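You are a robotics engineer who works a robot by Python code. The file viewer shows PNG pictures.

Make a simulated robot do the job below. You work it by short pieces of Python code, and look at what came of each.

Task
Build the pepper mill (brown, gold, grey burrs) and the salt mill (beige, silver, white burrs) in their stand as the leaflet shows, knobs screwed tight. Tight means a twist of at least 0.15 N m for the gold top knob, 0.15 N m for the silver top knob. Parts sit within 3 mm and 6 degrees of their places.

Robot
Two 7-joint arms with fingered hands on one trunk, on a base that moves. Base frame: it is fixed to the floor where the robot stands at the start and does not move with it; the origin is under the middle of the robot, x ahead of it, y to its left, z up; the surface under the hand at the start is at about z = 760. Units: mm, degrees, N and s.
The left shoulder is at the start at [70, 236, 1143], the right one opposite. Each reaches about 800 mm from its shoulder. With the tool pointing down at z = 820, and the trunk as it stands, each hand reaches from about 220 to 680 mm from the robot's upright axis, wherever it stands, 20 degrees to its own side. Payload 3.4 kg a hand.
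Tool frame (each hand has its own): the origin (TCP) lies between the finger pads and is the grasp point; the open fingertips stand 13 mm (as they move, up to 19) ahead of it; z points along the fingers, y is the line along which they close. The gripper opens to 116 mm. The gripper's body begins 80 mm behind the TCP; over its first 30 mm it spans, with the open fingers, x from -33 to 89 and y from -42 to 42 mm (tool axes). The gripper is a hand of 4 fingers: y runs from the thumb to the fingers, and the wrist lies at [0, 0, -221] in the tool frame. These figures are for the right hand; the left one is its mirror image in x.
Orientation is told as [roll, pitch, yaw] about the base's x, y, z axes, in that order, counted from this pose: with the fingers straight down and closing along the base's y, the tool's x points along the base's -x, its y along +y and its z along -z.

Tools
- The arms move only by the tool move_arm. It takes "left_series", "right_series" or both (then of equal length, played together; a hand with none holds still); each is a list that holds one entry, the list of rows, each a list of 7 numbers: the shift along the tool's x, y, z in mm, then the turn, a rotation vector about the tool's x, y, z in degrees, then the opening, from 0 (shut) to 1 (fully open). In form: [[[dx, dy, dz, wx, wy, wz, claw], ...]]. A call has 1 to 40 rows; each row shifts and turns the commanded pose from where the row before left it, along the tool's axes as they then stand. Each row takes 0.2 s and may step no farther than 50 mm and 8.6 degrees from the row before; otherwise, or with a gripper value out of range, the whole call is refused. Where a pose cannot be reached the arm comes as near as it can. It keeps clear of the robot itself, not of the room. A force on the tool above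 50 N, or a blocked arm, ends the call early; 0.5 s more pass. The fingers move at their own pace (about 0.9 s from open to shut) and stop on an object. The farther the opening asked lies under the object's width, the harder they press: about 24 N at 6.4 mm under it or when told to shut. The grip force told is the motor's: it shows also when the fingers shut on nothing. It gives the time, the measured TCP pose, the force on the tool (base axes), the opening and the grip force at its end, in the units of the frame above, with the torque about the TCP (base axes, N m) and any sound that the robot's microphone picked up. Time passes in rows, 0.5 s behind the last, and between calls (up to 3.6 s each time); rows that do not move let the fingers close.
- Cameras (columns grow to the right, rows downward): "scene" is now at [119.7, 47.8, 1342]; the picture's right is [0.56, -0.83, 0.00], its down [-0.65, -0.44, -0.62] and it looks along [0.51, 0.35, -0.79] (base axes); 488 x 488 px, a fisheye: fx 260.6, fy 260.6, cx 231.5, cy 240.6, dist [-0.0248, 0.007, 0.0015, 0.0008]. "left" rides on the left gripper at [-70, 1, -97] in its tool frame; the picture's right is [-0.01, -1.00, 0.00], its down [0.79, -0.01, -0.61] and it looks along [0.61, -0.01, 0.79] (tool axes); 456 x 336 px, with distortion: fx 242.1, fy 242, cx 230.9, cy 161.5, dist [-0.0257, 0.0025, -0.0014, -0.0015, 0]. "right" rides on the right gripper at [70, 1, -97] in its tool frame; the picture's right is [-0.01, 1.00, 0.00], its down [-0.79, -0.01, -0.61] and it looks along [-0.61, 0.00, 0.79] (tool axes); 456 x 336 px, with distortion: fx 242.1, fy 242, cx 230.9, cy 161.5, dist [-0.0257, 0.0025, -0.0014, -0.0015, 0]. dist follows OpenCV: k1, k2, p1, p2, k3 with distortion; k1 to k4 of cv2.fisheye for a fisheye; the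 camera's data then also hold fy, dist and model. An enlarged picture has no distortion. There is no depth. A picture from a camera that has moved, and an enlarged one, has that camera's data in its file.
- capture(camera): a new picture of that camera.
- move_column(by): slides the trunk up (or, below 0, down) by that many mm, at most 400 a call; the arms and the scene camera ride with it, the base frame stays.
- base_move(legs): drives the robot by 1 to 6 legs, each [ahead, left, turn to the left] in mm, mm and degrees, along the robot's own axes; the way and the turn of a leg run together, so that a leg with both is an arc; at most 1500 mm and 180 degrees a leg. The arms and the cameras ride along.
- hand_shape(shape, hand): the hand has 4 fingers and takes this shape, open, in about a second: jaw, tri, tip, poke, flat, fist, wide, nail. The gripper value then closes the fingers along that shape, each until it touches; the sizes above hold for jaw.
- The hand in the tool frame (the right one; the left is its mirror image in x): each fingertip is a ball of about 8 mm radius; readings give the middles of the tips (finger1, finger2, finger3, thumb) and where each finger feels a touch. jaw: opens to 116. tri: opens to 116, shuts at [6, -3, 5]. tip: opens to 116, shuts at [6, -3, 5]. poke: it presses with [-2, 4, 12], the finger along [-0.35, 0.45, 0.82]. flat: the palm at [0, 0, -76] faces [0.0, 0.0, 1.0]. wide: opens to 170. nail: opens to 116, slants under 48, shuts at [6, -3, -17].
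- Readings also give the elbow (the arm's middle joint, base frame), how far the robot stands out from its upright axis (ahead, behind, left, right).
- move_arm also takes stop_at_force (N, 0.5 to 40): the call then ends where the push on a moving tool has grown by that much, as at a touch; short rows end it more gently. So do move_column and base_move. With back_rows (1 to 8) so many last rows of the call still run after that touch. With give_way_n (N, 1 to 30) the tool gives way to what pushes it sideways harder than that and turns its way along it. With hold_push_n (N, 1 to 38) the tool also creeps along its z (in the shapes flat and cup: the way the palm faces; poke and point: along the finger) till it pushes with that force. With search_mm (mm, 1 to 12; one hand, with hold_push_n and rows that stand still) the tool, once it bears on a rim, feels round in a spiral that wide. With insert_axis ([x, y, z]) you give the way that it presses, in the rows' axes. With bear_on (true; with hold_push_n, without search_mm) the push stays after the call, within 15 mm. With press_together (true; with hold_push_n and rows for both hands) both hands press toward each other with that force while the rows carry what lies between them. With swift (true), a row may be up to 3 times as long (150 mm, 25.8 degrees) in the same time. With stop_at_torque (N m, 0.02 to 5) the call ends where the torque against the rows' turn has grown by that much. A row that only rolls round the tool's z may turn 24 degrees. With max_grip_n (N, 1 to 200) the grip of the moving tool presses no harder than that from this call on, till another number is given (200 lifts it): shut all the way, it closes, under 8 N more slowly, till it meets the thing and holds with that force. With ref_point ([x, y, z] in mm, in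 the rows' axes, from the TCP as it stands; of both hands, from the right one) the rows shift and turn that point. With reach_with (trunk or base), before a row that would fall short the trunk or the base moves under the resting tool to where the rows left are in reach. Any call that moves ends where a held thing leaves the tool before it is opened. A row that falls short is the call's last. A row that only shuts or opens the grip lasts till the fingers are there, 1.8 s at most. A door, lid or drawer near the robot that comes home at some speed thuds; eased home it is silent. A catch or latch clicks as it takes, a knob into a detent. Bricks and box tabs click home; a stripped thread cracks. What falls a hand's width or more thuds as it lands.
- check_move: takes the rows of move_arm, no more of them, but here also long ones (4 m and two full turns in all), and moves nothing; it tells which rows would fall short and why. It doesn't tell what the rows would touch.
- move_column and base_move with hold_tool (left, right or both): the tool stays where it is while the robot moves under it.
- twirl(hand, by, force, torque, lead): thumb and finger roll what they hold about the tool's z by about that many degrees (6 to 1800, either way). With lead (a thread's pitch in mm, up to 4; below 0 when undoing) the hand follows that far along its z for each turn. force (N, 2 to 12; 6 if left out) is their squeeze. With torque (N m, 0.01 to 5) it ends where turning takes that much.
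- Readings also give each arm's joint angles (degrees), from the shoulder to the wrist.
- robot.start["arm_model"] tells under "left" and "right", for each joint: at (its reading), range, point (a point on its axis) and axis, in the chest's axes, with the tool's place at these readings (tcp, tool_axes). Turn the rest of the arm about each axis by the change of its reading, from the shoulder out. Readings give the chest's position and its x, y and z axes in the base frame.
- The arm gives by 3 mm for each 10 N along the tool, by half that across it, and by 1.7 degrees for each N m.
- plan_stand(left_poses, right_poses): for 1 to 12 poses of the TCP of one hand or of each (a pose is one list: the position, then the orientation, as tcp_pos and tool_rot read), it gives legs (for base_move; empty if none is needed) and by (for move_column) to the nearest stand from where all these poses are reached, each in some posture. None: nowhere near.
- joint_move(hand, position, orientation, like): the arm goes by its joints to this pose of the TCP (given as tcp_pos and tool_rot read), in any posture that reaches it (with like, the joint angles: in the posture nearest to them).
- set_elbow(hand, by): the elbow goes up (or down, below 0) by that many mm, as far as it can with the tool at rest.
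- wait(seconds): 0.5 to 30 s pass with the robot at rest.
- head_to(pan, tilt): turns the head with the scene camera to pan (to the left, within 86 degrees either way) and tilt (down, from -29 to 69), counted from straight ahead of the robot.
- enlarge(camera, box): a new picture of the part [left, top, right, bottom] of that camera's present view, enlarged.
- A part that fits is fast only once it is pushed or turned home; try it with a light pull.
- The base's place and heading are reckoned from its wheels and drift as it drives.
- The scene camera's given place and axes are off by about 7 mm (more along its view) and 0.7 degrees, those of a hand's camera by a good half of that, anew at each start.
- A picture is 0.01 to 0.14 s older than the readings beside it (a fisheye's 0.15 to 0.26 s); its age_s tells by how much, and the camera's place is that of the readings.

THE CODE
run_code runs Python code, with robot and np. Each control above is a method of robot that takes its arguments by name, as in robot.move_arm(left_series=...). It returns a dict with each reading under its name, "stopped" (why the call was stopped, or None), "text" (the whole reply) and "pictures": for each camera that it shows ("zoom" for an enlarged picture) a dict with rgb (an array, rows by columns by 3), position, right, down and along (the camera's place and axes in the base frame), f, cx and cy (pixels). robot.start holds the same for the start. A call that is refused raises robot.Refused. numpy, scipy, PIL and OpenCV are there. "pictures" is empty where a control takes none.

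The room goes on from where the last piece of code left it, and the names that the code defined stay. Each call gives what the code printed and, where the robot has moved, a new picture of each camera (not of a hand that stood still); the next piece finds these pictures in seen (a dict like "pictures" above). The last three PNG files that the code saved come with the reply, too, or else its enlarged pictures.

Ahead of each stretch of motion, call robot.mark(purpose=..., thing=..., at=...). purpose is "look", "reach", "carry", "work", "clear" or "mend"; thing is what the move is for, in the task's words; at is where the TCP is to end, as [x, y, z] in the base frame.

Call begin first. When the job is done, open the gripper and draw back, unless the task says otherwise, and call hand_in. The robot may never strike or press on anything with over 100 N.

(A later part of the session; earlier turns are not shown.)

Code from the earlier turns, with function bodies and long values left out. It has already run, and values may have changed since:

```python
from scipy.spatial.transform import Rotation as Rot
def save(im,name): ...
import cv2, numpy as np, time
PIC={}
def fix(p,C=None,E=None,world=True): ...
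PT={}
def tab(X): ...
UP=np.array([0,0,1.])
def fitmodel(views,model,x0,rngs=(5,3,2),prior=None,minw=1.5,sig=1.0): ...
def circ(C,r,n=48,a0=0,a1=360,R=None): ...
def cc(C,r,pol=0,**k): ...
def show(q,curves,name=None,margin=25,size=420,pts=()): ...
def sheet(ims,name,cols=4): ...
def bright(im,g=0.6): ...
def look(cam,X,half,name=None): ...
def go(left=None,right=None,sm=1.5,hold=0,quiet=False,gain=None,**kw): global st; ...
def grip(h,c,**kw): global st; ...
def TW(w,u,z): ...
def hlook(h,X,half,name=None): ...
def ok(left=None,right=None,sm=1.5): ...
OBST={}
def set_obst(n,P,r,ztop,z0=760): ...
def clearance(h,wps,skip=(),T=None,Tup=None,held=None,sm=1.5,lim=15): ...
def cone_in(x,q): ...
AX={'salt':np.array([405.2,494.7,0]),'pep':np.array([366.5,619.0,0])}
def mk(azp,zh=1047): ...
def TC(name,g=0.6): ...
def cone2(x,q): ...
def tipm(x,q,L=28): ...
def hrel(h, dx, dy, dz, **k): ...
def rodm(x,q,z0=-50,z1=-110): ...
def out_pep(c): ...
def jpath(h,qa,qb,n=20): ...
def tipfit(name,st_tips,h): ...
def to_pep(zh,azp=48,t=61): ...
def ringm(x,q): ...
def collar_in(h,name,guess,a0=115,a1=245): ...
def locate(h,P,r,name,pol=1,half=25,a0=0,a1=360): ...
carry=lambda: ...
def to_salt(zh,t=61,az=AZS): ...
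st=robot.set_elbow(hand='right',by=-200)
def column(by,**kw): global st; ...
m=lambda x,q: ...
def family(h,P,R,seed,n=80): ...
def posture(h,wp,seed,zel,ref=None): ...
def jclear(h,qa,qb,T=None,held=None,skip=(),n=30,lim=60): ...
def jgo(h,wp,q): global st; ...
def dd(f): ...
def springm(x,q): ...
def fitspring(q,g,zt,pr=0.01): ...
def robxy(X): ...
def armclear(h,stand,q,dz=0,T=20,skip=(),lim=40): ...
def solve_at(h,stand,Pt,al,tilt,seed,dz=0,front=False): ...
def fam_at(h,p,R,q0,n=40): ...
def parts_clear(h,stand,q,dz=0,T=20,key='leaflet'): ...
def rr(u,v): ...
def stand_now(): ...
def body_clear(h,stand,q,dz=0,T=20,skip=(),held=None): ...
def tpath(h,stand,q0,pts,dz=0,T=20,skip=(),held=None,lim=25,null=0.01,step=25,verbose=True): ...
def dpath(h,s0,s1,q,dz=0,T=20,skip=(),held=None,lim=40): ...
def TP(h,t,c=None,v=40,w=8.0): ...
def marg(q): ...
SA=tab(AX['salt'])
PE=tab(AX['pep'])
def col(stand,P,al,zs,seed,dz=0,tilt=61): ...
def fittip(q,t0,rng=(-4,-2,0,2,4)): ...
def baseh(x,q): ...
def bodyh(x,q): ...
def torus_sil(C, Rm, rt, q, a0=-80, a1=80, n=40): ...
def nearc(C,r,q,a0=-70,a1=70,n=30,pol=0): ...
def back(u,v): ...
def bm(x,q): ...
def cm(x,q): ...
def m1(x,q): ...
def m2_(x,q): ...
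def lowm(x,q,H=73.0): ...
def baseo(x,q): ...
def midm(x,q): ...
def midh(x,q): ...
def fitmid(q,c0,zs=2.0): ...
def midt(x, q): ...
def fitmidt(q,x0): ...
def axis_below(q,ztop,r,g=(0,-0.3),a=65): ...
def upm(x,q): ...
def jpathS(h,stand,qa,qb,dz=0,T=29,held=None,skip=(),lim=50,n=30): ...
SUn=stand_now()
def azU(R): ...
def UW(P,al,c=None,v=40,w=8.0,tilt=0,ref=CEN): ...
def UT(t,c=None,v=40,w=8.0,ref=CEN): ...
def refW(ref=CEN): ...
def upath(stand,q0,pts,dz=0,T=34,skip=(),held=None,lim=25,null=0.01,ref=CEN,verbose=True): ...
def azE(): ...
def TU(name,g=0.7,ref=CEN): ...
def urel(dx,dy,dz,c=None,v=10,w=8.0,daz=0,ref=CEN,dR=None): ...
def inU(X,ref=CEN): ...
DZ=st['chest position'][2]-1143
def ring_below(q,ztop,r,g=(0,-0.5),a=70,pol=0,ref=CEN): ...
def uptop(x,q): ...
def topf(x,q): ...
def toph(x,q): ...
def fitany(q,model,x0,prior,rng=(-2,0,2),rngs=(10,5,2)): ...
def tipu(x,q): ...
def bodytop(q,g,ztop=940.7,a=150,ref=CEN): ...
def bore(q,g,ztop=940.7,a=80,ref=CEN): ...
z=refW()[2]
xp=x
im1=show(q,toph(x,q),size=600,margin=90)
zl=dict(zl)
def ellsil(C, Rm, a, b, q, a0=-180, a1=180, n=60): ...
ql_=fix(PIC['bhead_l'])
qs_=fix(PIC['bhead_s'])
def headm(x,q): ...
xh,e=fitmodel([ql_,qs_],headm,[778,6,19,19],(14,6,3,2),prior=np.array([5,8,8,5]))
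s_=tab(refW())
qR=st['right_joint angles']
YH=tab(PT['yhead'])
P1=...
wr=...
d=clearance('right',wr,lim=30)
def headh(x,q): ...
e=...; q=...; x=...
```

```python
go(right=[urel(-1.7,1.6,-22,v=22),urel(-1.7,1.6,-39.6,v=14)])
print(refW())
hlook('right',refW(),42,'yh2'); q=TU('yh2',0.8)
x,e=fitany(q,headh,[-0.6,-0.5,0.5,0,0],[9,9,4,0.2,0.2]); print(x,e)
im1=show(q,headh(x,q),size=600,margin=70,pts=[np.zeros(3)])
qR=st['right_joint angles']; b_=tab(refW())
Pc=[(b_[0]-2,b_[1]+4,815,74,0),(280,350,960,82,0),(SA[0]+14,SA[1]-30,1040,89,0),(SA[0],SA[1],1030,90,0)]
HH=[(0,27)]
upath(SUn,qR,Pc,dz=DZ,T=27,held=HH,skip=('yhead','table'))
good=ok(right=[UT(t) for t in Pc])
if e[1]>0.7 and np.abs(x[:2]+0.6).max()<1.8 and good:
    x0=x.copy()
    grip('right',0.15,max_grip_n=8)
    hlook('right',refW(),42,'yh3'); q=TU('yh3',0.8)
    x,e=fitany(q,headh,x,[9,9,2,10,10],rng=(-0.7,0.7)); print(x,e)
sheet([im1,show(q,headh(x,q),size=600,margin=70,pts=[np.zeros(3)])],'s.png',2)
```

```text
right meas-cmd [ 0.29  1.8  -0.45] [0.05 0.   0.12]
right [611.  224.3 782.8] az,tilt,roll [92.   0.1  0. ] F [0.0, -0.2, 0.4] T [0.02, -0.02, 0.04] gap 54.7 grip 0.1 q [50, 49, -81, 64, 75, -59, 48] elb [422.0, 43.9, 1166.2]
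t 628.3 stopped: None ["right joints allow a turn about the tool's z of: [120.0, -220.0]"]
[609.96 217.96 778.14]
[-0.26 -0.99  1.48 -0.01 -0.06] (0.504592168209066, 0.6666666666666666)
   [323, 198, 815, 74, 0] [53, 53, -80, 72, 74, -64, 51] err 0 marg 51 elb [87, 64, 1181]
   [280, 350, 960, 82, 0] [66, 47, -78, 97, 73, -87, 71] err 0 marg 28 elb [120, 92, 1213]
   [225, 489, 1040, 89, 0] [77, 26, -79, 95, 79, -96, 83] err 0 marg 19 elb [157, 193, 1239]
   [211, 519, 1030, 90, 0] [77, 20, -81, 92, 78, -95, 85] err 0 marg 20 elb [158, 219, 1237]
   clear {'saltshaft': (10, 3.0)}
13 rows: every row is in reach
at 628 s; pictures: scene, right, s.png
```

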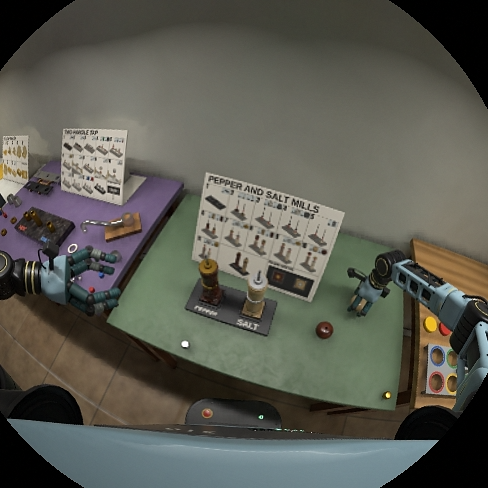

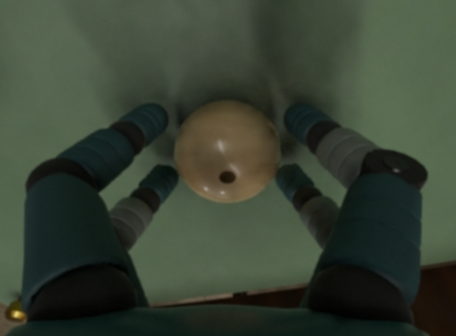

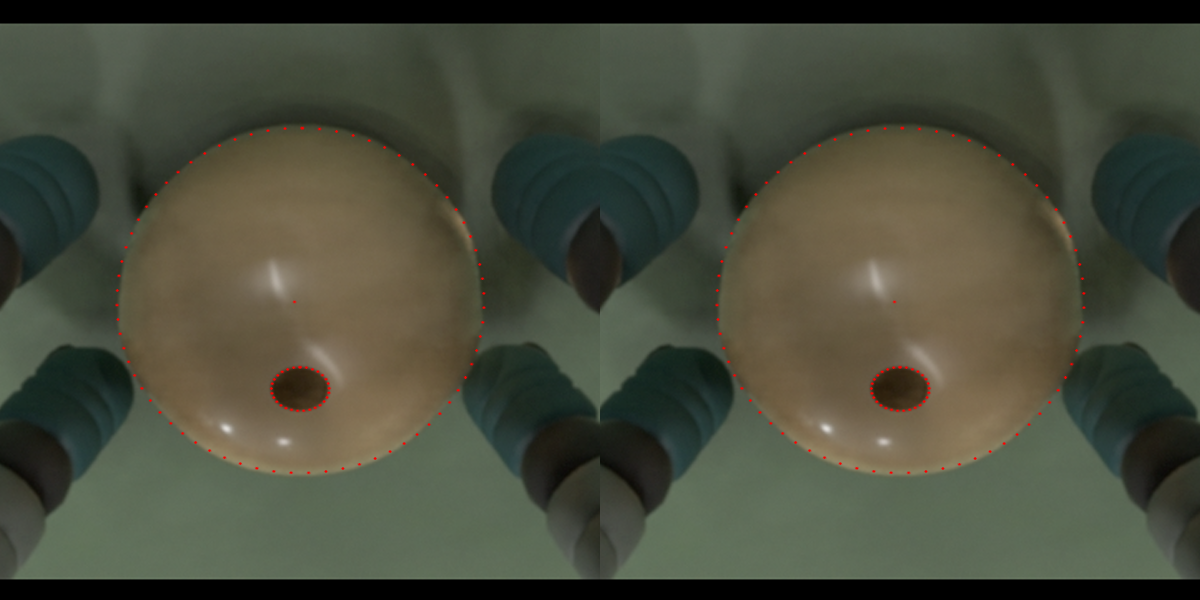

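```python
def headfree(x,q):
    c=np.array([x[0],x[1],1.0]); return [cc(c+x[5]*UP,3.85,1,n=30),ellsil(c,x[2],x[3],x[4],q,n=72)]
xf,e=fitmodel([q],headfree,[-0.3,-1,8.5,18.7,19.5,18.55],(10,5,2),prior=np.array([9,9,1,3,3,1.0])); print(xf,e)
HS=xf[2:].copy()
def headh(x,q):
    c=np.array(x[:3]); R=Rot.from_rotvec(np.radians([x[4],x[3],0])).as_matrix(); n=R[:,2]
    return [cc(c+HS[3]*n,3.85,1,n=30,R=R),ellsil(c,HS[0],HS[1],HS[2],q,n=72)]
grip('right',0.15,max_grip_n=8)
hlook('right',refW(),42,'yh3'); q=TU('yh3',0.8)
x,e=fitany(q,headh,[xf[0],xf[1],1,0,0],[9,9,1.5,10,10],rng=(-0.7,0.7)); print(x,e); xh=x
show(q,headh(x,q),'s2.png',size=600,margin=70,pts=[np.zeros(3)])
if st['right_grasp_force']>5 and abs(x[3])<4 and abs(x[4])<4:
    robot.mark(purpose='carry',thing='beige head',at=[float(v) for v in UT((SA[0],SA[1],965,90,0))['p']])
    OBST.pop('yhead',None)
    go(right=[UT(Pc[0],v=18),UT(Pc[1],v=42),UT(Pc[2],v=38),UT((SA[0],SA[1],1026,90,0),v=15)])
    hlook('right',refW()-35*UP,58,'yh5'); q=TU('yh5',0.8)
    x,e=fitany(q,headh,xh,[9,9,1.5,10,10],rng=(0,)); print(x,e); xh=x
    t0=inU(AX['salt']+945.8*UP); print(t0)
    xa,e=ring_below(q,945.8,22.0,g=t0[:2],a=75); print(xa,e)
    show(q,headh(xh,q)+[cc(xa,22,n=30),cc(xa+8*UP,8.9,n=20)],'s.png',size=1000,margin=30);
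```

```text
[-0.08 -0.97  8.45 18.46 20.38 19.22] (0.30651594544899596, 0.8529411764705882)
right [611.1 224.5 782.7] az,tilt,roll [92.   0.1  0. ] F [0.0, 0.1, -0.6] T [-0.03, -0.01, -0.01] gap 37.9 grip 7.6 q [50, 49, -81, 64, 75, -59, 48] elb [422.0, 43.9, 1166.2]
t 629.4 stopped: None ['right_touch: [[13.9, 23.0, 5.3], [-15.0, 22.3, 4.6], [-16.4, -23.4, 5.0], [14.5, -21.0, 5.4]]', "right joints allow a turn about the tool's z of: [120.0, -220.0]"]
[[19.6, 25.6, 3.6], [-18.8, 26.6, 4.7], [-19.1, -27.7, 4.1], [19.3, -25.7, 3.8]]
[ 0.35 -0.34  1.55 -0.34 -0.03] (0.2734412628642451, 0.8431372549019608)
right meas-cmd [-0.32  0.55 -1.1 ] [-0.26 -0.19 -0.06]
right [ 402.7  498.  1029.9] az,tilt,roll [-53.86   0.32   0.1 ] F [0.0, -0.1, -0.6] T [-0.01, 0.01, -0.01] gap 37.3 grip 7.8 q [74, 20, -78, 93, 75, -97, 85] elb [447.4, 195.8, 1226.9]
t 633.7 stopped: None ['right_touch: [[14.5, 23.5, 4.6], [-14.8, 23.4, 5.3], [-16.2, -22.9, 4.6], [15.9, -20.8, 4.7]]', "right joints allow a turn about the tool's z of: [90.0, -250.0]"]
[ 0.31 -0.45  0.84 -0.65  0.36] (0.4648670523213625, 0.7352941176470589)
[ -0.3   -0.06 -79.65]
[ -1.81  -0.35 -79.61] (0.1687296816341911, 1.0)
at 634 s; pictures: scene, right, s2.png, s.png
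```

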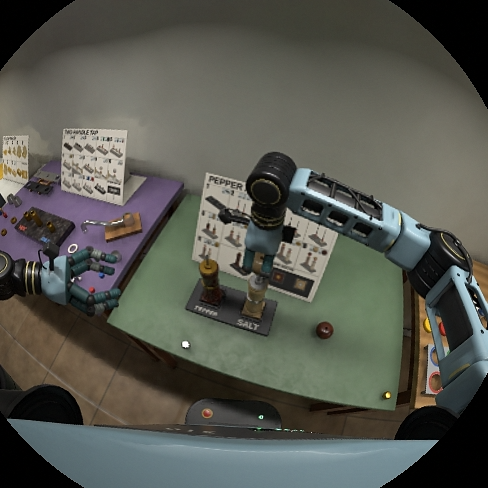

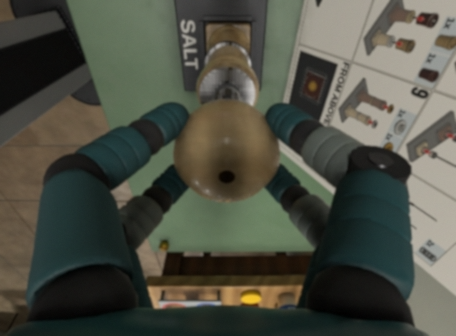

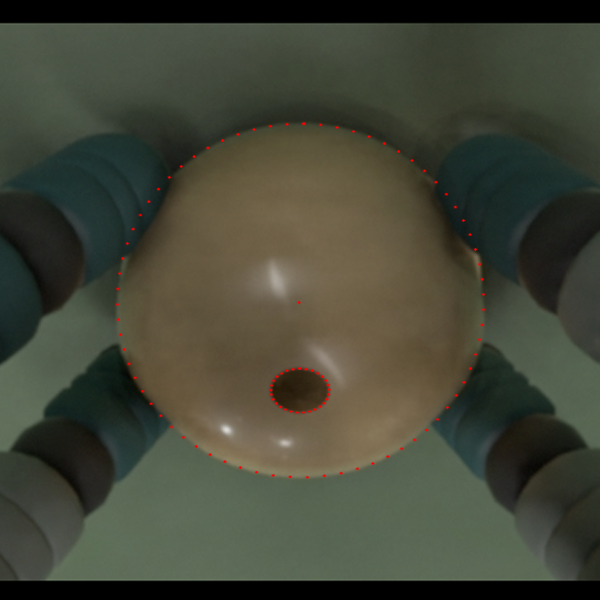

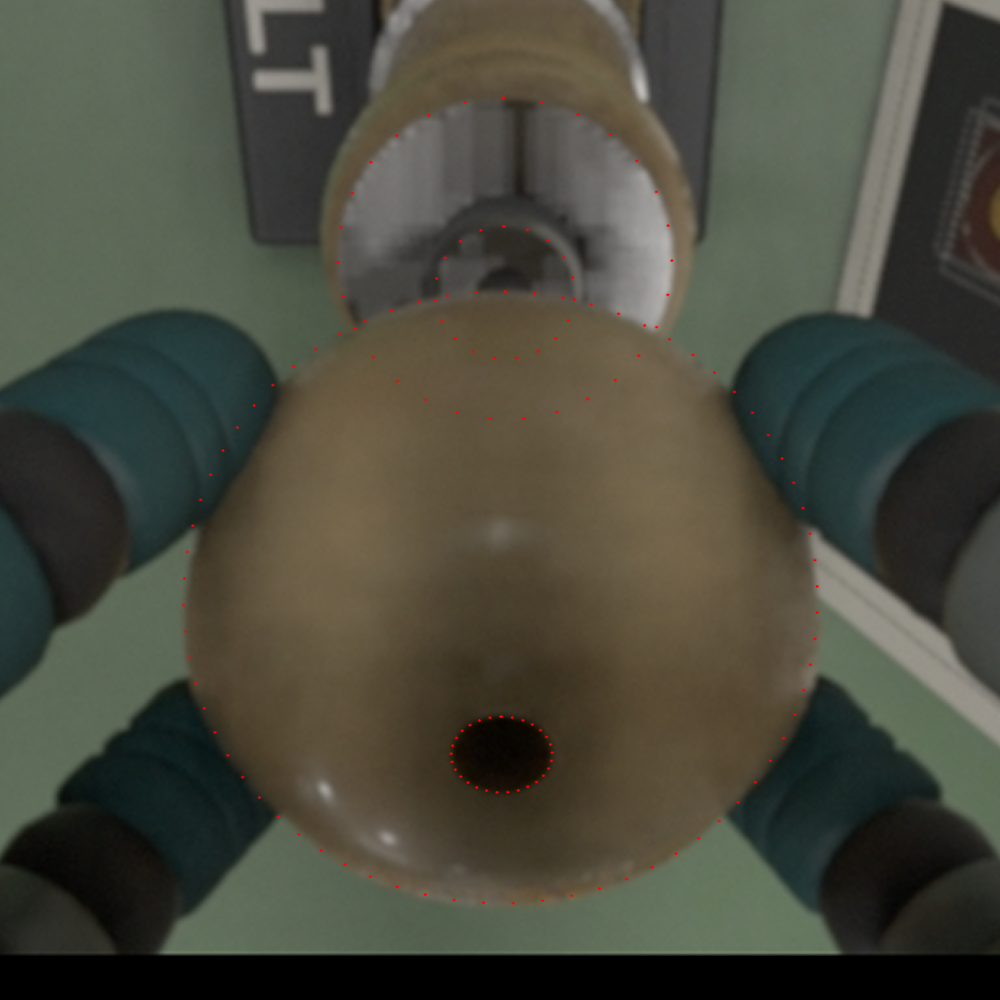

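```python
z=refW()[2]; hc=np.array([-0.3,-0.5]); d=xa[:2]-hc
go(right=[urel(d[0],d[1],-8,v=12),urel(d[0],d[1],1008.5-z,v=12)],stop_at_force=2)
hlook('right',refW()-35*UP,58,'yh6'); q=TU('yh6',0.8)
x,e=fitany(q,headh,xh,[9,9,1.5,10,10],rng=(0,)); print(x,e); xh=x
xa,e=ring_below(q,945.8,22.0,g=hc,a=65); print(xa,e)
d=xa[:2]-hc; print('d',d)
show(q,headh(xh,q)+[cc(xa,22,n=30),cc(xa+8*UP,8.9,n=20)],'s2.png',size=700,margin=30)
if e[1]>0.7 and np.abs(d).max()<2.2 and not st['stopped']:
    z=refW()[2]
    go(right=[urel(d[0],d[1],-1.5,v=6),urel(d[0],d[1],-10,v=6),urel(d[0],d[1],976-z,v=16)],stop_at_force=2)
    print(refW())
    hlook('right',refW()-15*UP,55,'yh7'); q=TU('yh7',0.8)
    x,e=fitany(q,headh,xh,[9,9,1.5,10,10],rng=(0,)); print(x,e); xh=x
    show(q,headh(xh,q)+[cc([hc[0],hc[1],945.8-refW()[2]],22,n=30)],'s.png',size=700,margin=30)
```

```text
right meas-cmd [ 0.63 -0.64 -0.6 ] [-0.13 -0.09 -0.03]
right [ 403.8  495.6 1012.9] az,tilt,roll [-53.86   0.32   0.1 ] F [-0.1, -0.6, -0.1] T [0.03, 0.0, -0.03] gap 37.2 grip 7.8 q [72, 20, -79, 93, 74, -95, 85] elb [440.1, 192.3, 1220.7]
t 635.1 stopped: None ['right_touch: [[15.3, 23.3, 4.8], [-14.0, 22.9, 4.9], [-16.1, -22.7, 4.6], [15.2, -20.4, 5.0]]', "right joints allow a turn about the tool's z of: [100.0, -250.0]"]
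[ 0.22 -0.5   0.66 -0.86  0.12] (0.4045206008611072, 0.7352941176470589)
[  0.11  -0.41 -62.54] (0.11906313630528553, 0.95)
d [0.41 0.09]
right meas-cmd [ 0.38 -1.44  0.3 ] [-0.1  -0.07 -0.02]
right [403.5 495.  981.3] az,tilt,roll [-53.86   0.32   0.1 ] F [-0.5, 0.1, -0.8] T [0.01, 0.0, 0.01] gap 37.1 grip 8.0 q [69, 20, -81, 91, 71, -92, 84] elb [437.8, 191.3, 1204.0]
t 637.2 stopped: None ['right_touch: [[15.7, 23.1, 5.0], [-14.0, 23.1, 5.2], [-16.0, -23.2, 4.4], [14.5, -21.0, 4.9]]', "right joints allow a turn about the tool's z of: [90.0, -250.0]"]
[405.39 493.31 976.08]
[ 0.49 -0.69  1.09  0.19 -0.27] (0.4499587290085407, 0.7450980392156863)
at 637 s; pictures: scene, right, s2.png, s.png
```

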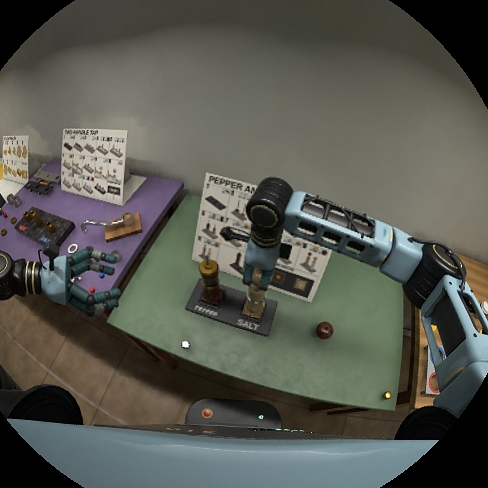

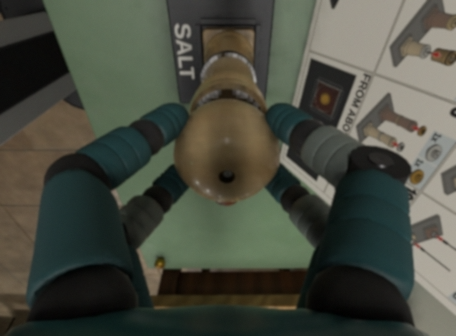

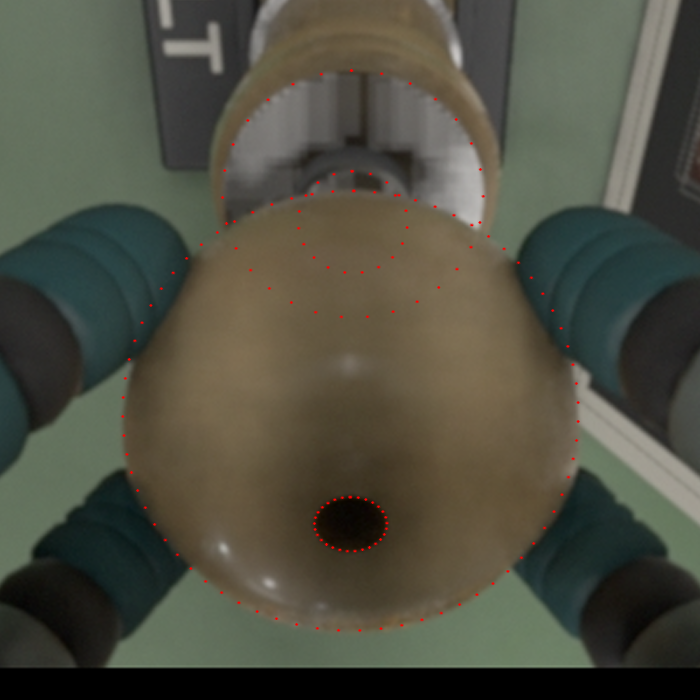

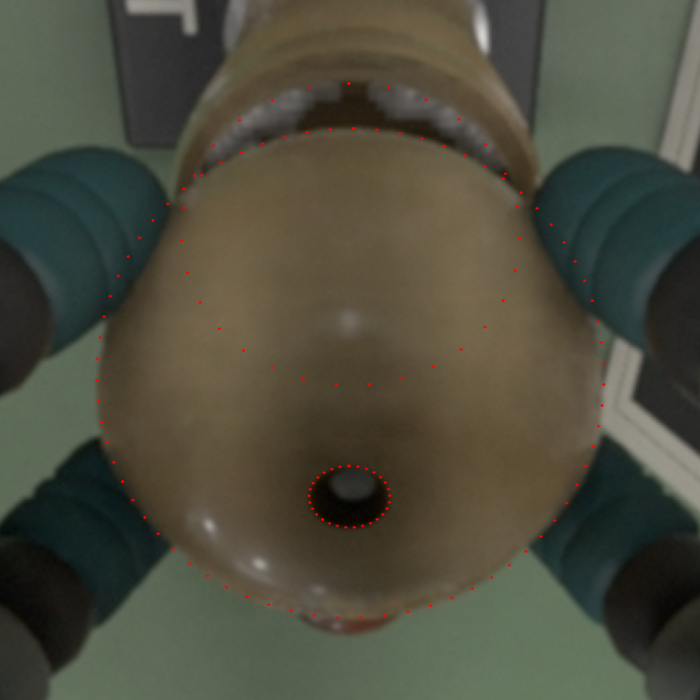

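```python
z=refW()[2]
go(right=[urel(0,0,961-z,v=7)],stop_at_force=3)
print(refW())
if refW()[2]<966.5:
    robot.mark(purpose='clear',thing='beige head',at=[float(v) for v in UT((SA[0],SA[1],1010,90,0))['p']])
    grip('right',0.48)
hlook('right',refW()+5*UP,48,'yh8'); q=TU('yh8',0.8)
x,e=fitany(q,headh,xh,[9,9,1.5,10,10],rng=(0,)); print(x,e,'top',x[2]+HS[3]+refW()[2])
zl=look('left',AX['salt']+962*UP,42,'yh9'); zl=dict(zl); zl['rgb']=bright(zl['rgb'],0.6)
sheet([show(q,headh(x,q),size=700,margin=70),show(zl,[circ(AX['salt']+945.8*UP,22,n=6),circ(AX['salt']+994*UP,2,n=6)],size=700,margin=50)],'s.png',2)
```

```text
right meas-cmd [0.49 0.42 0.  ] [-0.07 -0.05 -0.02]
right [403.7 496.5 971. ] az,tilt,roll [-53.86   0.32   0.1 ] F [-0.3, 0.0, 0.1] T [0.0, -0.03, 0.03] gap 37.1 grip 7.6 q [68, 20, -82, 90, 70, -91, 84] elb [434.9, 192.6, 1199.2]
t 638.8 stopped: stopped in row 4 (right hand): the force on the tool changed by as much as was asked; the commanded pose now lies on the row's line, as far along as the tool got ['right_touch: [[15.1, 22.7, 4.6], [-15.2, 22.7, 4.9], [-16.6, -23.3, 4.9], [14.8, -22.0, 5.1]]', "right joints allow a turn about the tool's z of: [110.0, -250.0]", "stopped in row 4 (right hand): the force on the tool changed by as much as was asked; the commanded pose now lies on the row's line, as far along as the tool got"]
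[405.52 493.42 966.  ]
right [402.3 495.6 968.9] az,tilt,roll [-53.86   0.32   0.1 ] F [0.0, 0.6, 1.0] T [-0.02, 0.0, 0.01] gap 56.6 grip 0.0 q [68, 20, -82, 90, 70, -91, 84] elb [436.0, 191.8, 1196.9]
t 640.0 stopped: None ["right joints allow a turn about the tool's z of: [110.0, -250.0]"]
[[18.9, 35.3, 4.2], [-19.3, 36.0, 5.0], [-19.2, -36.3, 4.3], [18.9, -36.3, 5.2]]
[ 0.2  -0.75  1.52  0.4  -0.03] (0.45843053490864794, 0.75) top 986.7357086052101
at 640 s; pictures: scene, right, s.png
```

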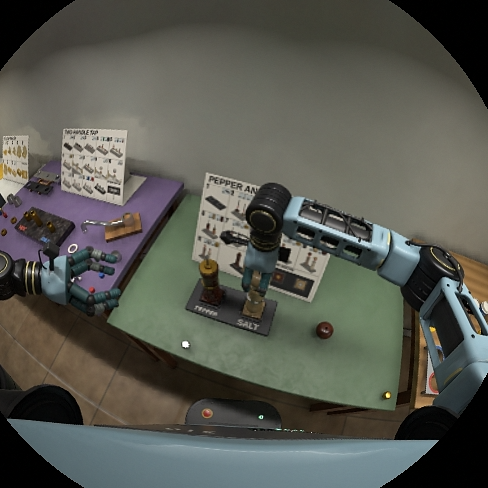

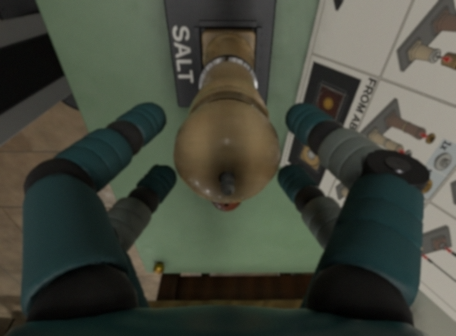

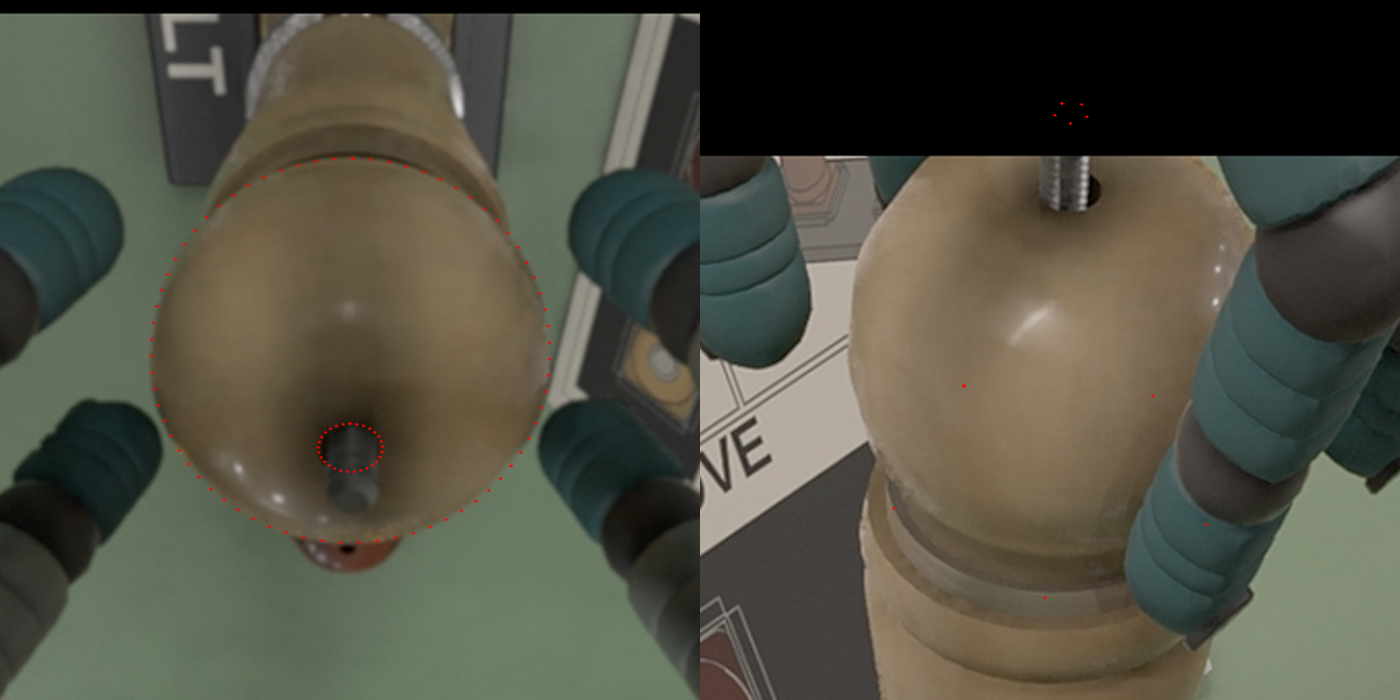

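```python
set_obst('salthead',AX['salt'],27.3,978,946); set_obst('saltcap',AX['salt'],18,985,946)
s_=tab(refW()); qR=st['right_joint angles']; BH=tab(PT['bhead'])
P1=[(s_[0],s_[1],998,90,0),(s_[0],s_[1]-25,1018,89,0),(208,380,950,85,0),(BH[0],BH[1]+6,842,80,0),(BH[0],BH[1],818,80,0)]
upath(SUn,qR,P1+[(BH[0],BH[1],778.5,80)],dz=DZ,T=36)
wr=[UT(P1[0],0.48,v=25),UT(P1[1],0.48,v=30),UT(P1[2],0.48,v=42),UT(P1[3],0.48,v=38),UT(P1[4],0.48,v=18)]
d=clearance('right',wr,lim=30)
if ok(right=wr) and d>1.5:
    robot.mark(purpose='reach',thing='brown head',at=[float(v) for v in UT((BH[0],BH[1],778.5,80,0))['p']])
    go(right=wr)
    hlook('right',PT['bhead']-18*UP,40,'bh1'); q=TU('bh1',0.6)
    c0=inU(PT['bhead']-18.55*UP); print(c0)
    x,e=fitany(q,headh,np.r_[c0,0,0],[9,9,1.0,0.2,0.2]); print(x,e)
    im1=show(q,headh(x,q),size=600,margin=70,pts=[np.zeros(3)])
    if e[1]>0.55 and np.abs(x[:2]).max()<4:
        d=x[:2]-[0,-0.5]
        go(right=[urel(d[0],d[1],-22,v=22),urel(d[0],d[1],x[2]-1.0,v=14)])
        print(refW())
        hlook('right',refW(),42,'bh2'); q=TU('bh2',0.6)
        x,e=fitany(q,headh,[0,-0.5,1,0,0],[9,9,1.5,0.2,0.2]); print(x,e)
    zs=look('scene',AX['salt']+965*UP,45,'yh10'); zs=dict(zs); zs['rgb']=bright(zs['rgb'],0.7)
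    sheet([im1,show(q,headh(x,q),size=600,margin=70,pts=[np.zeros(3)]),show(zs,[circ(AX['salt']+945.8*UP,22,n=12),circ(AX['salt']+994.3*UP,2,n=6),circ(AX['salt']+983.6*UP,3.85,n=8)],size=600,margin=50)],'s.png',3)
```

```text
[210, 517, 998, 90, 0] [72, 20, -80, 91, 73, -94, 84] err 0 marg 21 elb [152, 218, 1213]
   [210, 492, 1018, 89, 0] [73, 25, -79, 97, 76, -95, 85] err 0 marg 20 elb [153, 194, 1223]
   [208, 380, 950, 85, 0] [66, 48, -84, 111, 71, -85, 83] err 0 marg 21 elb [118, 91, 1212]
   [206, 300, 842, 80, 0] [55, 56, -89, 105, 63, -69, 79] err 0 marg 32 elb [81, 50, 1191]
   [206, 294, 818, 80, 0] [53, 55, -90, 102, 61, -66, 78] err 0 marg 40 elb [79, 54, 1182]
   [206, 294, 778, 80, 0] [49, 51, -91, 95, 59, -61, 76] err 0 marg 46 elb [80, 67, 1165]
   clear {'bhead': (7, 5.0), 'salthead': (4, -0.5), 'saltcap': (12, -0.5), 'table': (10, 5.0)}
right clearance {'salthead': (4.6, 1.0), 'saltcap': (13.8, 1.5), 'bhead': (17.6, 12.0), 'salttop': (18.8, 0.0), 'saltup': (20.8, 0.0), 'salthub': (24.2, 0.0), 'saltshaft': (26.2, 2.25)} of 12
12 rows: every row is in reach
right meas-cmd [-1.09  1.35 -3.1 ] [0.38 0.15 0.14]
right [465.8 283.6 819.9] az,tilt,roll [111.94   0.41  -0.1 ] F [0.7, -0.1, -0.7] T [-0.03, -0.01, -0.01] gap 55.8 grip 0.0 q [50, 56, -87, 102, 60, -66, 77] elb [419.7, 11.9, 1177.6]
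t 643.6 stopped: None ["right joints allow a turn about the tool's z of: [100.0, -260.0]"]
[ -0.76  -0.45 -37.88]
[ -1.14  -0.97 -36.96  -1.27  -0.01] (0.5096113408145975, 0.7941176470588235)
right meas-cmd [ 0.13  0.04 -1.69] [0.08 0.16 0.07]
right [467.1 281.9 781.8] az,tilt,roll [131.59   0.36  -0.2 ] F [-0.2, -0.5, 0.2] T [-0.02, -0.02, 0.03] gap 55.8 grip 0.1 q [47, 52, -88, 95, 58, -62, 76] elb [414.3, 23.8, 1159.0]
t 644.8 stopped: None ["right joints allow a turn about the tool's z of: [100.0, -260.0]"]
[466.82 278.46 778.06]
[-0.25  0.09  0.72 -2.08 -0.02] (0.3318577210004565, 0.7843137254901961)
at 645 s; pictures: scene, right, s.png
```

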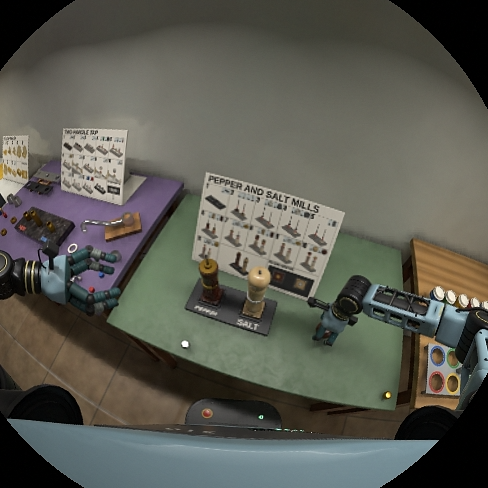

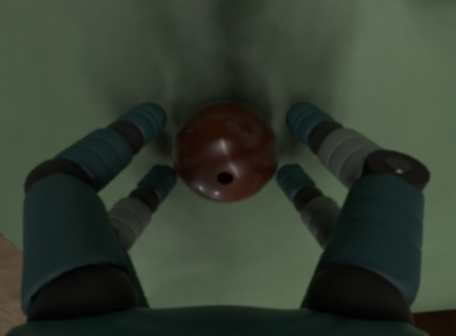

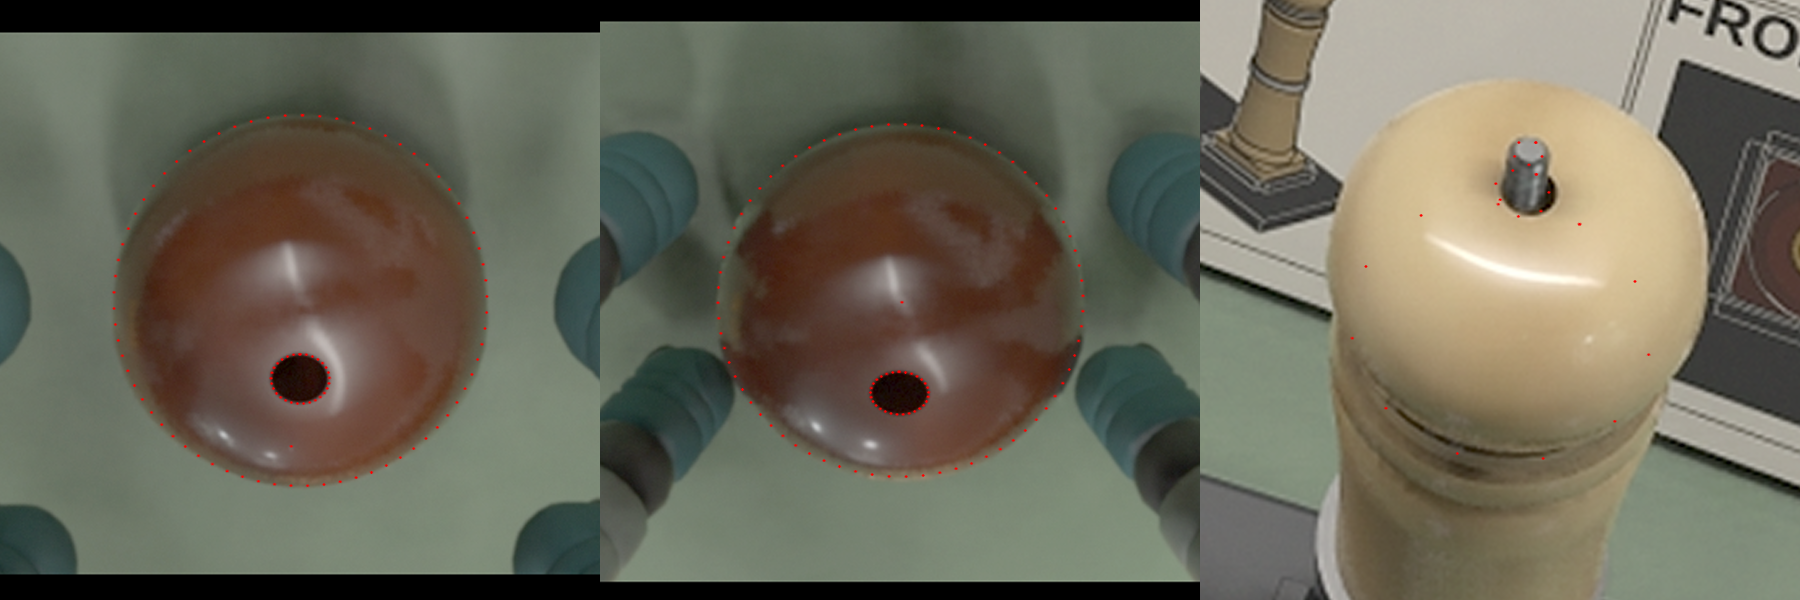

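```python
print(OBST['bhead'],OBST['gknob'],OBST['sknob'])
print(tab(refW()))
robot.mark(purpose="reach",thing="brown head",at=[round(float(x)) for x in st['right_tcp_pos']])
grip('right',0.15,max_grip_n=8)
print(st['right_finger_gap'],st['right_grasp_force'],st['right_fingertips'],st['right_wrist_force'])
print([k for k in st.keys()])
print(st['text'][-900:])
```

```text
(array([467.43, 279.35]), 25, 760, 797) (array([384.01,  -5.34]), 13, 760, 782) (array([198.41, 583.1 ]), 13, 760, 782)
[205.75 293.81 778.06]
right [467.2 281.8 781.7] az,tilt,roll [124.47   0.45  -0.2 ] F [0.0, -0.6, -0.4] T [0.0, 0.01, 0.01] gap 37.9 grip 8.1 q [47, 52, -88, 95, 58, -62, 76] elb [416.6, 24.6, 1158.7]
t 646.0 stopped: None ['right_touch: [[15.0, 21.1, 5.2], [-15.4, 23.1, 5.4], [-14.8, -23.4, 4.8], [15.4, -22.1, 5.2]]', "right joints allow a turn about the tool's z of: [100.0, -260.0]"]
[[18.6, 26.3, 3.8], [-18.4, 27.5, 5.6], [-19.3, -28.2, 5.6], [19.4, -26.2, 4.4]]
37.9 8.1 [[18.6, 26.3, 3.8], [-18.4, 27.5, 5.6], [-19.3, -28.2, 5.6], [19.4, -26.2, 4.4]] [0.0, -0.6, -0.4]
['stopped', 'text', 'clock', 'left_tcp_pos', 'left_tool_rot', 'left_wrist_force', 'left_mean force', 'left_wrist_torque', 'left_finger_gap', 'left_grasp_force', 'left_shape', 'left_fingertips', 'left_joint angles', 'left_elbow', 'right_tcp_pos', 'right_tool_rot', 'right_wrist_force', 'right_mean force', 'right_wrist_torque', 'right_finger_gap', 'right_grasp_force', 'right_shape', 'right_fingertips', 'right_touch', 'right_joint angles', 'right_elbow', "right joints allow a turn about the tool's z of", 'trunk travel left (down, up)', 'robot x, y, heading', 'stands out', 'chest position', 'chest axes', 'head pan, tilt', 'pictures']
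82.0, 1325.4]
right_tcp_pos: [467.2, 281.8, 781.7]
right_tool_rot: [-0.2, 0.4, -82.1]
right_wrist_force: [0.0, -0.6, -0.4]
right_mean force: [0.17, 0.02, 0.27]
right_wrist_torque: [0.0, 0.01, 0.01]
right_finger_gap: 37.9
right_grasp_force: 8.1
right_shape: tip
right_fingertips: [[18.6, 26.3, 3.8], [-18.4, 27.5, 5.6], [-19.3, -28.2, 5.6], [19.4, -26.2, 4.4]]
right_touch: [[15.0, 21.1, 5.2], [-15.4, 23.1, 5.4], [-14.8, -23.4, 4.8], [15.4, -22.1, 5.2]]
right_joint angles: [46.6, 51.7, -87.8, 95.0, 58.1, -61.6, 75.7]
right_elbow: [416.6, 24.6, 1158.7]
right joints allow a turn about the tool's z of: [100.0, -260.0]
trunk travel left (down, up): [-800.0, 140.0]
robot x, y, heading: [2.5, 277.7, 32.6]
stands out: [462.0, 263.0, 554.0, 498.0]
chest position: [4.3, 276.3, 1291.2]
chest axes: [[0.8421, 0.5393, -0.0015], [-0.5393, 0.8421, -0.0004], [0.001, 0.0012, 1.0]]
head pan, tilt: [5.0, 52.0]
at 646 s; pictures: scene, right
```

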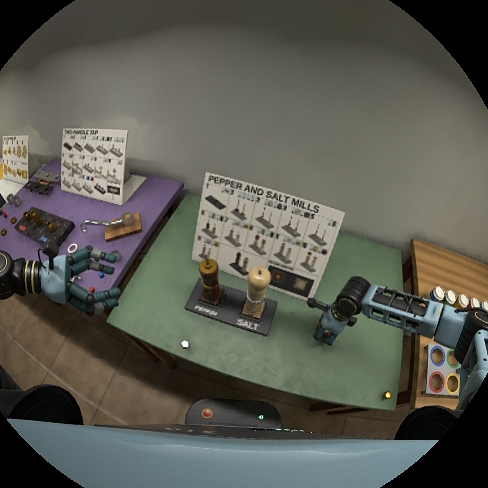

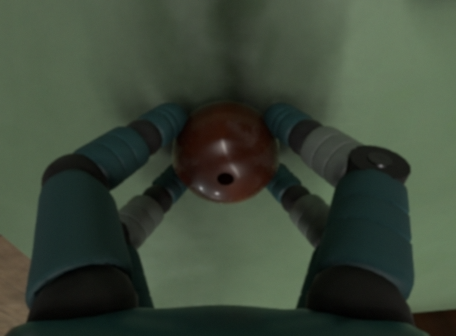

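```python
dd(TU); dd(fitany); dd(headh); dd(ring_below); dd(hlook)
```

```text
TU : PIC name 'est' 1 =R Rz + NULL azU + NULL R () 0 () R @ =R2 estcam + NULL dict + NULL p 0 ('ep',) () R2 ref @ R2 () =q bright + NULL q 'rgb' g () q 'rgb' q RET
fitany : None =best rng =dx rng =dy np .array + NULL|self x0 float () 0 dx += g 1 dy += fitmodel + NULL q model, g rngs np .array + NULL|self prior float () ('prior',) () best e 1 0.1 e 0 * - best 1 1 0.1 best 1 0 * - bool(>) x, e =best best RET
headh : np .array + NULL|self x None 3 () =c Rot .from_rotvec + NULL|self np .radians + NULL|self x 4 x 3 0 () () .as_matrix + NULL|self () None None 2 =n cc + NULL c HS 3 n * + 3.85 1 30 R ('n', 'R') () ellsil + NULL c HS 0 HS 1 HS 2 q 72 ('n',) () RET
ring_below : ztop refW + NULL ref () 2 - =zt None =best (-2, 0, 2) =dx fitmodel + NULL q a pol r <code object <lambda> at 0x7f90f0bdf030, g 0 dx + g 1 zt (8, 4, 2) np .array + NULL|self (9, 9, 0.3) () ('prior',) () best e 1 best 1 1 bool(>) x, e =best best RET
hlook : robot .capture + NULL|self h ('camera',) () 'pictures' h =b dict + NULL b, h EP 0 EST h ('cam', 'ep', 'est') () =b estcam + NULL b () =q proj + NULL q, X () 0 np .linalg .norm + NULL|self np .asarray + NULL|self X () q 'position' - () =d b 'rgb' .shape None 2 min + NULL max + NULL half, b 'f' * d / H 12 / () H 2 / () W * H / =hu min + NULL max + NULL u, hu () W, hu - () =u min + NULL max + NULL v, hv () H, hv - () =v zoom + NULL h, u hu - v, hv - u, hu + v, hv + () .update + NULL|self h EP 0 EST h pose + NULL st h () ('cam', 'ep', 'est', 'read') () name z PIC name estcam + NULL z () RET
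at 646 s; pictures: none, as the robot has not moved
```

```python
print(HS)
hlook('right',refW()+np.array([0,0,5]),45,'bh_g')
q=TU('bh_g',0.5)
x,e=fitany(q,headh,[-0.3,0,0.7,0,0],[5,5,1,3,3])
print(np.round(x,2),e)
im=show(q,headh(x,q),size=600)
save(im,'a.png')
```

```text
[ 8.45 18.46 20.38 19.22]
[-0.07 -0.13  1.4  -2.44 -0.26] (0.4591748200737721, 0.7450980392156863)
at 646 s; pictures: a.png
```

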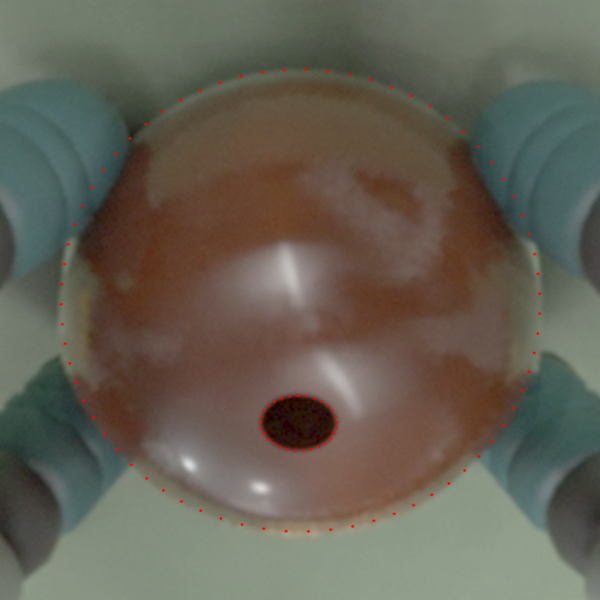

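```python
OBST.pop('bhead',None)
print(SA,PE,stand_now(),DZ)
q0=np.array(st['right_joint angles'])
pts=[(205.75,293.8,778,80),(206,298,815,80),(200,360,960,85),(192,450,1045,90),(190,560,1050,96),(PE[0]-14,PE[1]-20,1040,100),(PE[0],PE[1],1026,100)]
r=upath(stand_now(),q0,pts,dz=DZ,held=None)
dd(upath); dd(clearance); dd(go)
```

```text
[210.57 518.6    0.  ] [210.21 648.79   0.  ] (np.float64(-237.8881716841989), np.float64(431.4823628645139), np.float64(14.84226059725033)) 148.4000000000001
   [206, 294, 778, 80, 0] [47, 51, -88, 94, 58, -62, 76] err 0 marg 50 elb [75, 66, 1159]
   [206, 298, 815, 80, 0] [49, 54, -86, 101, 60, -67, 77] err 0 marg 43 elb [76, 56, 1173]
   [200, 360, 960, 85, 0] [63, 52, -79, 115, 71, -88, 82] err 0 marg 27 elb [105, 71, 1209]
   [192, 450, 1045, 90, 0] [75, 35, -77, 109, 80, -98, 87] err 0 marg 17 elb [149, 151, 1235]
   [190, 560, 1050, 96, 0] [81, 12, -82, 88, 81, -96, 83] err 0 marg 17 elb [157, 258, 1251]
   [196, 629, 1040, 100, 0] [82, -3, -85, 67, 81, -92, 74] err 0 marg 20 elb [138, 330, 1259]
   [210, 649, 1026, 100, 0] [82, -9, -86, 55, 81, -90, 69] err 0 marg 14 elb [124, 357, 1257]
   clear {'table': (10, 0.0)}
upath : 'right' =hd np .array + NULL|self q0 float () =q =best fk + NULL h, q () =p =R =_ Rz + NULL hd () p R ref @ + @ w_, u_ 1143 dz + + =P azU + NULL R () =a np .r_ P a 0 hd + a 1 =cur Rz + NULL hd TH + () =Rw untab + NULL w_, u_ 1143 dz + () =c hand_spheres + NULL h, T () =H enumerate + NULL pts () =j =t np .array + NULL|self list + NULL t () 0 5 len + NULL t () - * + float () =t j 0 bool(==) cur 3 360 round + NULL t 3 cur 3 - 360 / () * += int + NULL max + NULL np .linalg .norm + NULL|self t None 3 cur None 3 - () 20 / np .abs + NULL|self t 3 None cur 3 None - () .max + NULL|self () 5 / () () 1 + =n 0 =emax 99 =mm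 range + NULL 1 n 1 + () =k cur t cur - k * n / + =x Rtilt + NULL h x 3 hd - x 4 () =R x None 3 w_, u_ 1143 dz + - Rz + NULL hd () @ R ref @ - =p ik + NULL h p R q 25 null ('it', 'null') () =q =e =pp max + NULL emax e () =emax min + NULL mm marg + NULL q () () =mm np .vstack + NULL|self p H None None None 3 R .T @ + np .linspace + NULL|self pp 3 pp 5 7 () np .linspace + NULL|self pp 1 pp 3 6 () () =X np .r_ H None None 3 (60, 50, 45, 45, 45, 45, 45) 60 6 * =rad held np .vstack + NULL|self X held =z =r p R ref @ + 0 0 z + =r =z + () =X np .r_ rad held =z =r r =r =z =rad clear_pts + NULL X Rw .T @ c + rad skip () .items + NULL|self () =kk =d d best .get + NULL|self kk (1000000000.0,) () 0 bool(<) d j 1 - k n / + best kk t =cur verbose print + NULL '  ' t .round + NULL|self () .astype + NULL|self int () .tolist + NULL|self () q .round + NULL|self () .astype + NULL|self int () .tolist + NULL|self () 'err' round + NULL emax () 'marg' round + NULL mm () 'elb' tab + NULL Rw 3 @ c + () .round + NULL|self () .astype + NULL|self int () .tolist + NULL|self () () verbose print + NULL '   clear' best .items + NULL|self () =k =d =j d lim bool(<) k round + NULL float + NULL d () () round + NULL j 1 () =j =d =k () q RET =r =z =r =z =j =d =k
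clearance : len + NULL sample + NULL h, wps sm EST h ('sm', 'start') () () 1 - =n sample + NULL h, wps n 4 * sm EST h ('start',) () =S =best enumerate + NULL S () =i =c hand_spheres + NULL h, T T 8 58 c * + Tup () =H e2w + NULL p, H None None None 3 R .T @ + EP 0 () =X H None None 3 =rad held e2w + NULL p, R PIN + NULL h () @ + EP 0 () =P np .vstack + NULL|self X held =z =r P 0 0 z + =r =z + () =X np .r_ rad held =z =r r =r =z =rad clear_pts + NULL X rad skip () .items + NULL|self () =k =d d best .get + NULL|self k (1000000000.0,) () 0 bool(<) d i 4 / best k print + NULL h 'clearance' sorted + NULL best .items + NULL|self () <code object <lambda> at 0x7f90f0bca250, ('key',) () =k =d =i d lim bool(<) k round + NULL float + NULL d () 1 () i =i =d =k 'of' n () min + NULL <code object <genexpr> at 0x7f90f0bde730 best .values + NULL|self () () () RET =r =z =r =z =i =d =k
go : plan + NULL left, right sm, hold () rows_of + NULL S, h () =RW =h len + NULL list + NULL RW .values + NULL|self () () 0 () =n range + NULL 0 n 40 () =i robot .move_arm () RW '_series' + RW, h i, i 40 + =h kw () =st st 'stopped' note_mount + NULL () S =h pose + NULL st h () h -1 2 CLAW h S, h -1 None 2 =tgt st 'stopped' dense + NULL h, left right ('left', 'right') h EST h () np .linspace + NULL|self 0 ts -1 2000 () =g np .array + NULL|self range + NULL 8 () =i np .interp + NULL|self g ts, D None None i () =i () .T =A np .linalg .norm + NULL|self A None None None 3 m 0 - 1 ('axis',) () 2 np .degrees + NULL|self Rot .from_quat + NULL|self A None None 3 7 () .inv + NULL|self () Rot .from_matrix + NULL|self m 1 () * .magnitude + NULL|self () () * + =cost A cost .argmin + NULL|self () =a a None 3 Rot .from_quat + NULL|self a 3 7 () .as_matrix + NULL|self () =tgt float + NULL np .clip + NULL|self a 7 0 1 () ()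 CLAW h m 0 tgt 0 - =dp np .degrees + NULL|self Rot .from_matrix + NULL|self m 1 tgt 1 .T @ () .as_rotvec + NULL|self () () =dr np .linalg .norm + NULL|self tgt 0 EST h 0 - () =dist LOG .append + NULL|self h EST h tgt, m st h '_joint angles' + bool + NULL st 'stopped' () () gain gain dist 120 bool(>) 0.5 0.25 =g_ np .linalg .norm + NULL|self dp () 5 bool(>) np .linalg .norm + NULL|self dr () 1.5 bool(>) 1.0 =g_ print + NULL '!! off target' () blend + NULL tgt, m g_ () EST h quiet print + NULL h 'meas-cmd' dp dr () quiet brief + NULL len + NULL S () 1 bool(==) list + NULL S () 0 None () st RET =h =h =i
at 646 s; pictures: none, as the robot has not moved
```

```python
robot.mark(purpose="carry",thing="brown head",at=[round(float(v)) for v in TW(PE[0],PE[1],970)])
W=[UT((206,297,812,80),v=60),UT((201,355,955,85),v=150,w=20),UT((192,450,1043,90),v=150,w=20),UT((190,560,1048,96),v=150,w=20),UT((PE[0]-10,PE[1]-18,1038,100),v=100,w=20),UT((PE[0],PE[1],1026,100),v=40)]
ok(right=W)
go(right=W,hold=2)
print(tab(refW()))
```

```text
7 rows: every row is in reach
Traceback (most recent call last):
  File "code238", line 4, in <module>
    go(right=W,hold=2)
    ~~^^^^^^^^^^^^^^^^
Refused: row 2 steps farther than a row can; nothing moved
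at 646 s; pictures: scene
```

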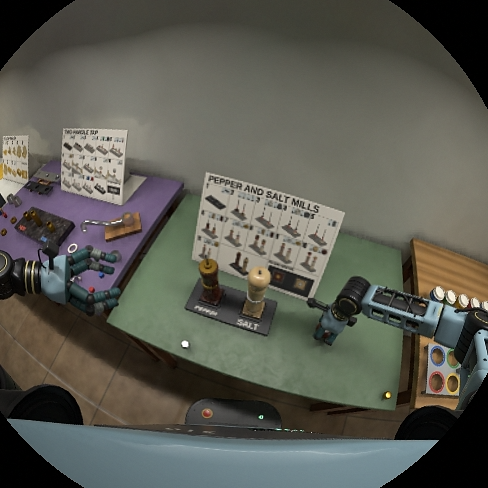

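```python
W=[UT((206,297,812,80),v=12),UT((201,355,955,85),v=36),UT((192,450,1043,90),v=40),UT((190,560,1048,96),v=40),UT((PE[0]-10,PE[1]-18,1038,100),v=28),UT((PE[0],PE[1],1026,100),v=10)]
ok(right=W)
go(right=W,hold=2)
print(tab(refW()))
```

```text
20 rows: every row is in reach
right meas-cmd [-0.67  0.48 -0.1 ] [ 0.09 -0.18 -0.06]
right [ 362.3  621.8 1030.9] az,tilt,roll [27.7  0.2  0.2] F [0.3, -0.8, 0.6] T [0.01, -0.03, -0.03] gap 37.8 grip 8.0 q [78, -9, -79, 57, 72, -94, 69] elb [369.9, 313.7, 1240.4]
t 651.2 stopped: None ['right_touch: [[14.9, 21.2, 5.5], [-16.0, 22.7, 5.4], [-14.8, -22.8, 4.3], [15.0, -21.6, 4.8]]', "right joints allow a turn about the tool's z of: [100.0, -240.0]"]
[ 209.97  649.12 1025.95]
at 651 s; pictures: scene, right
```

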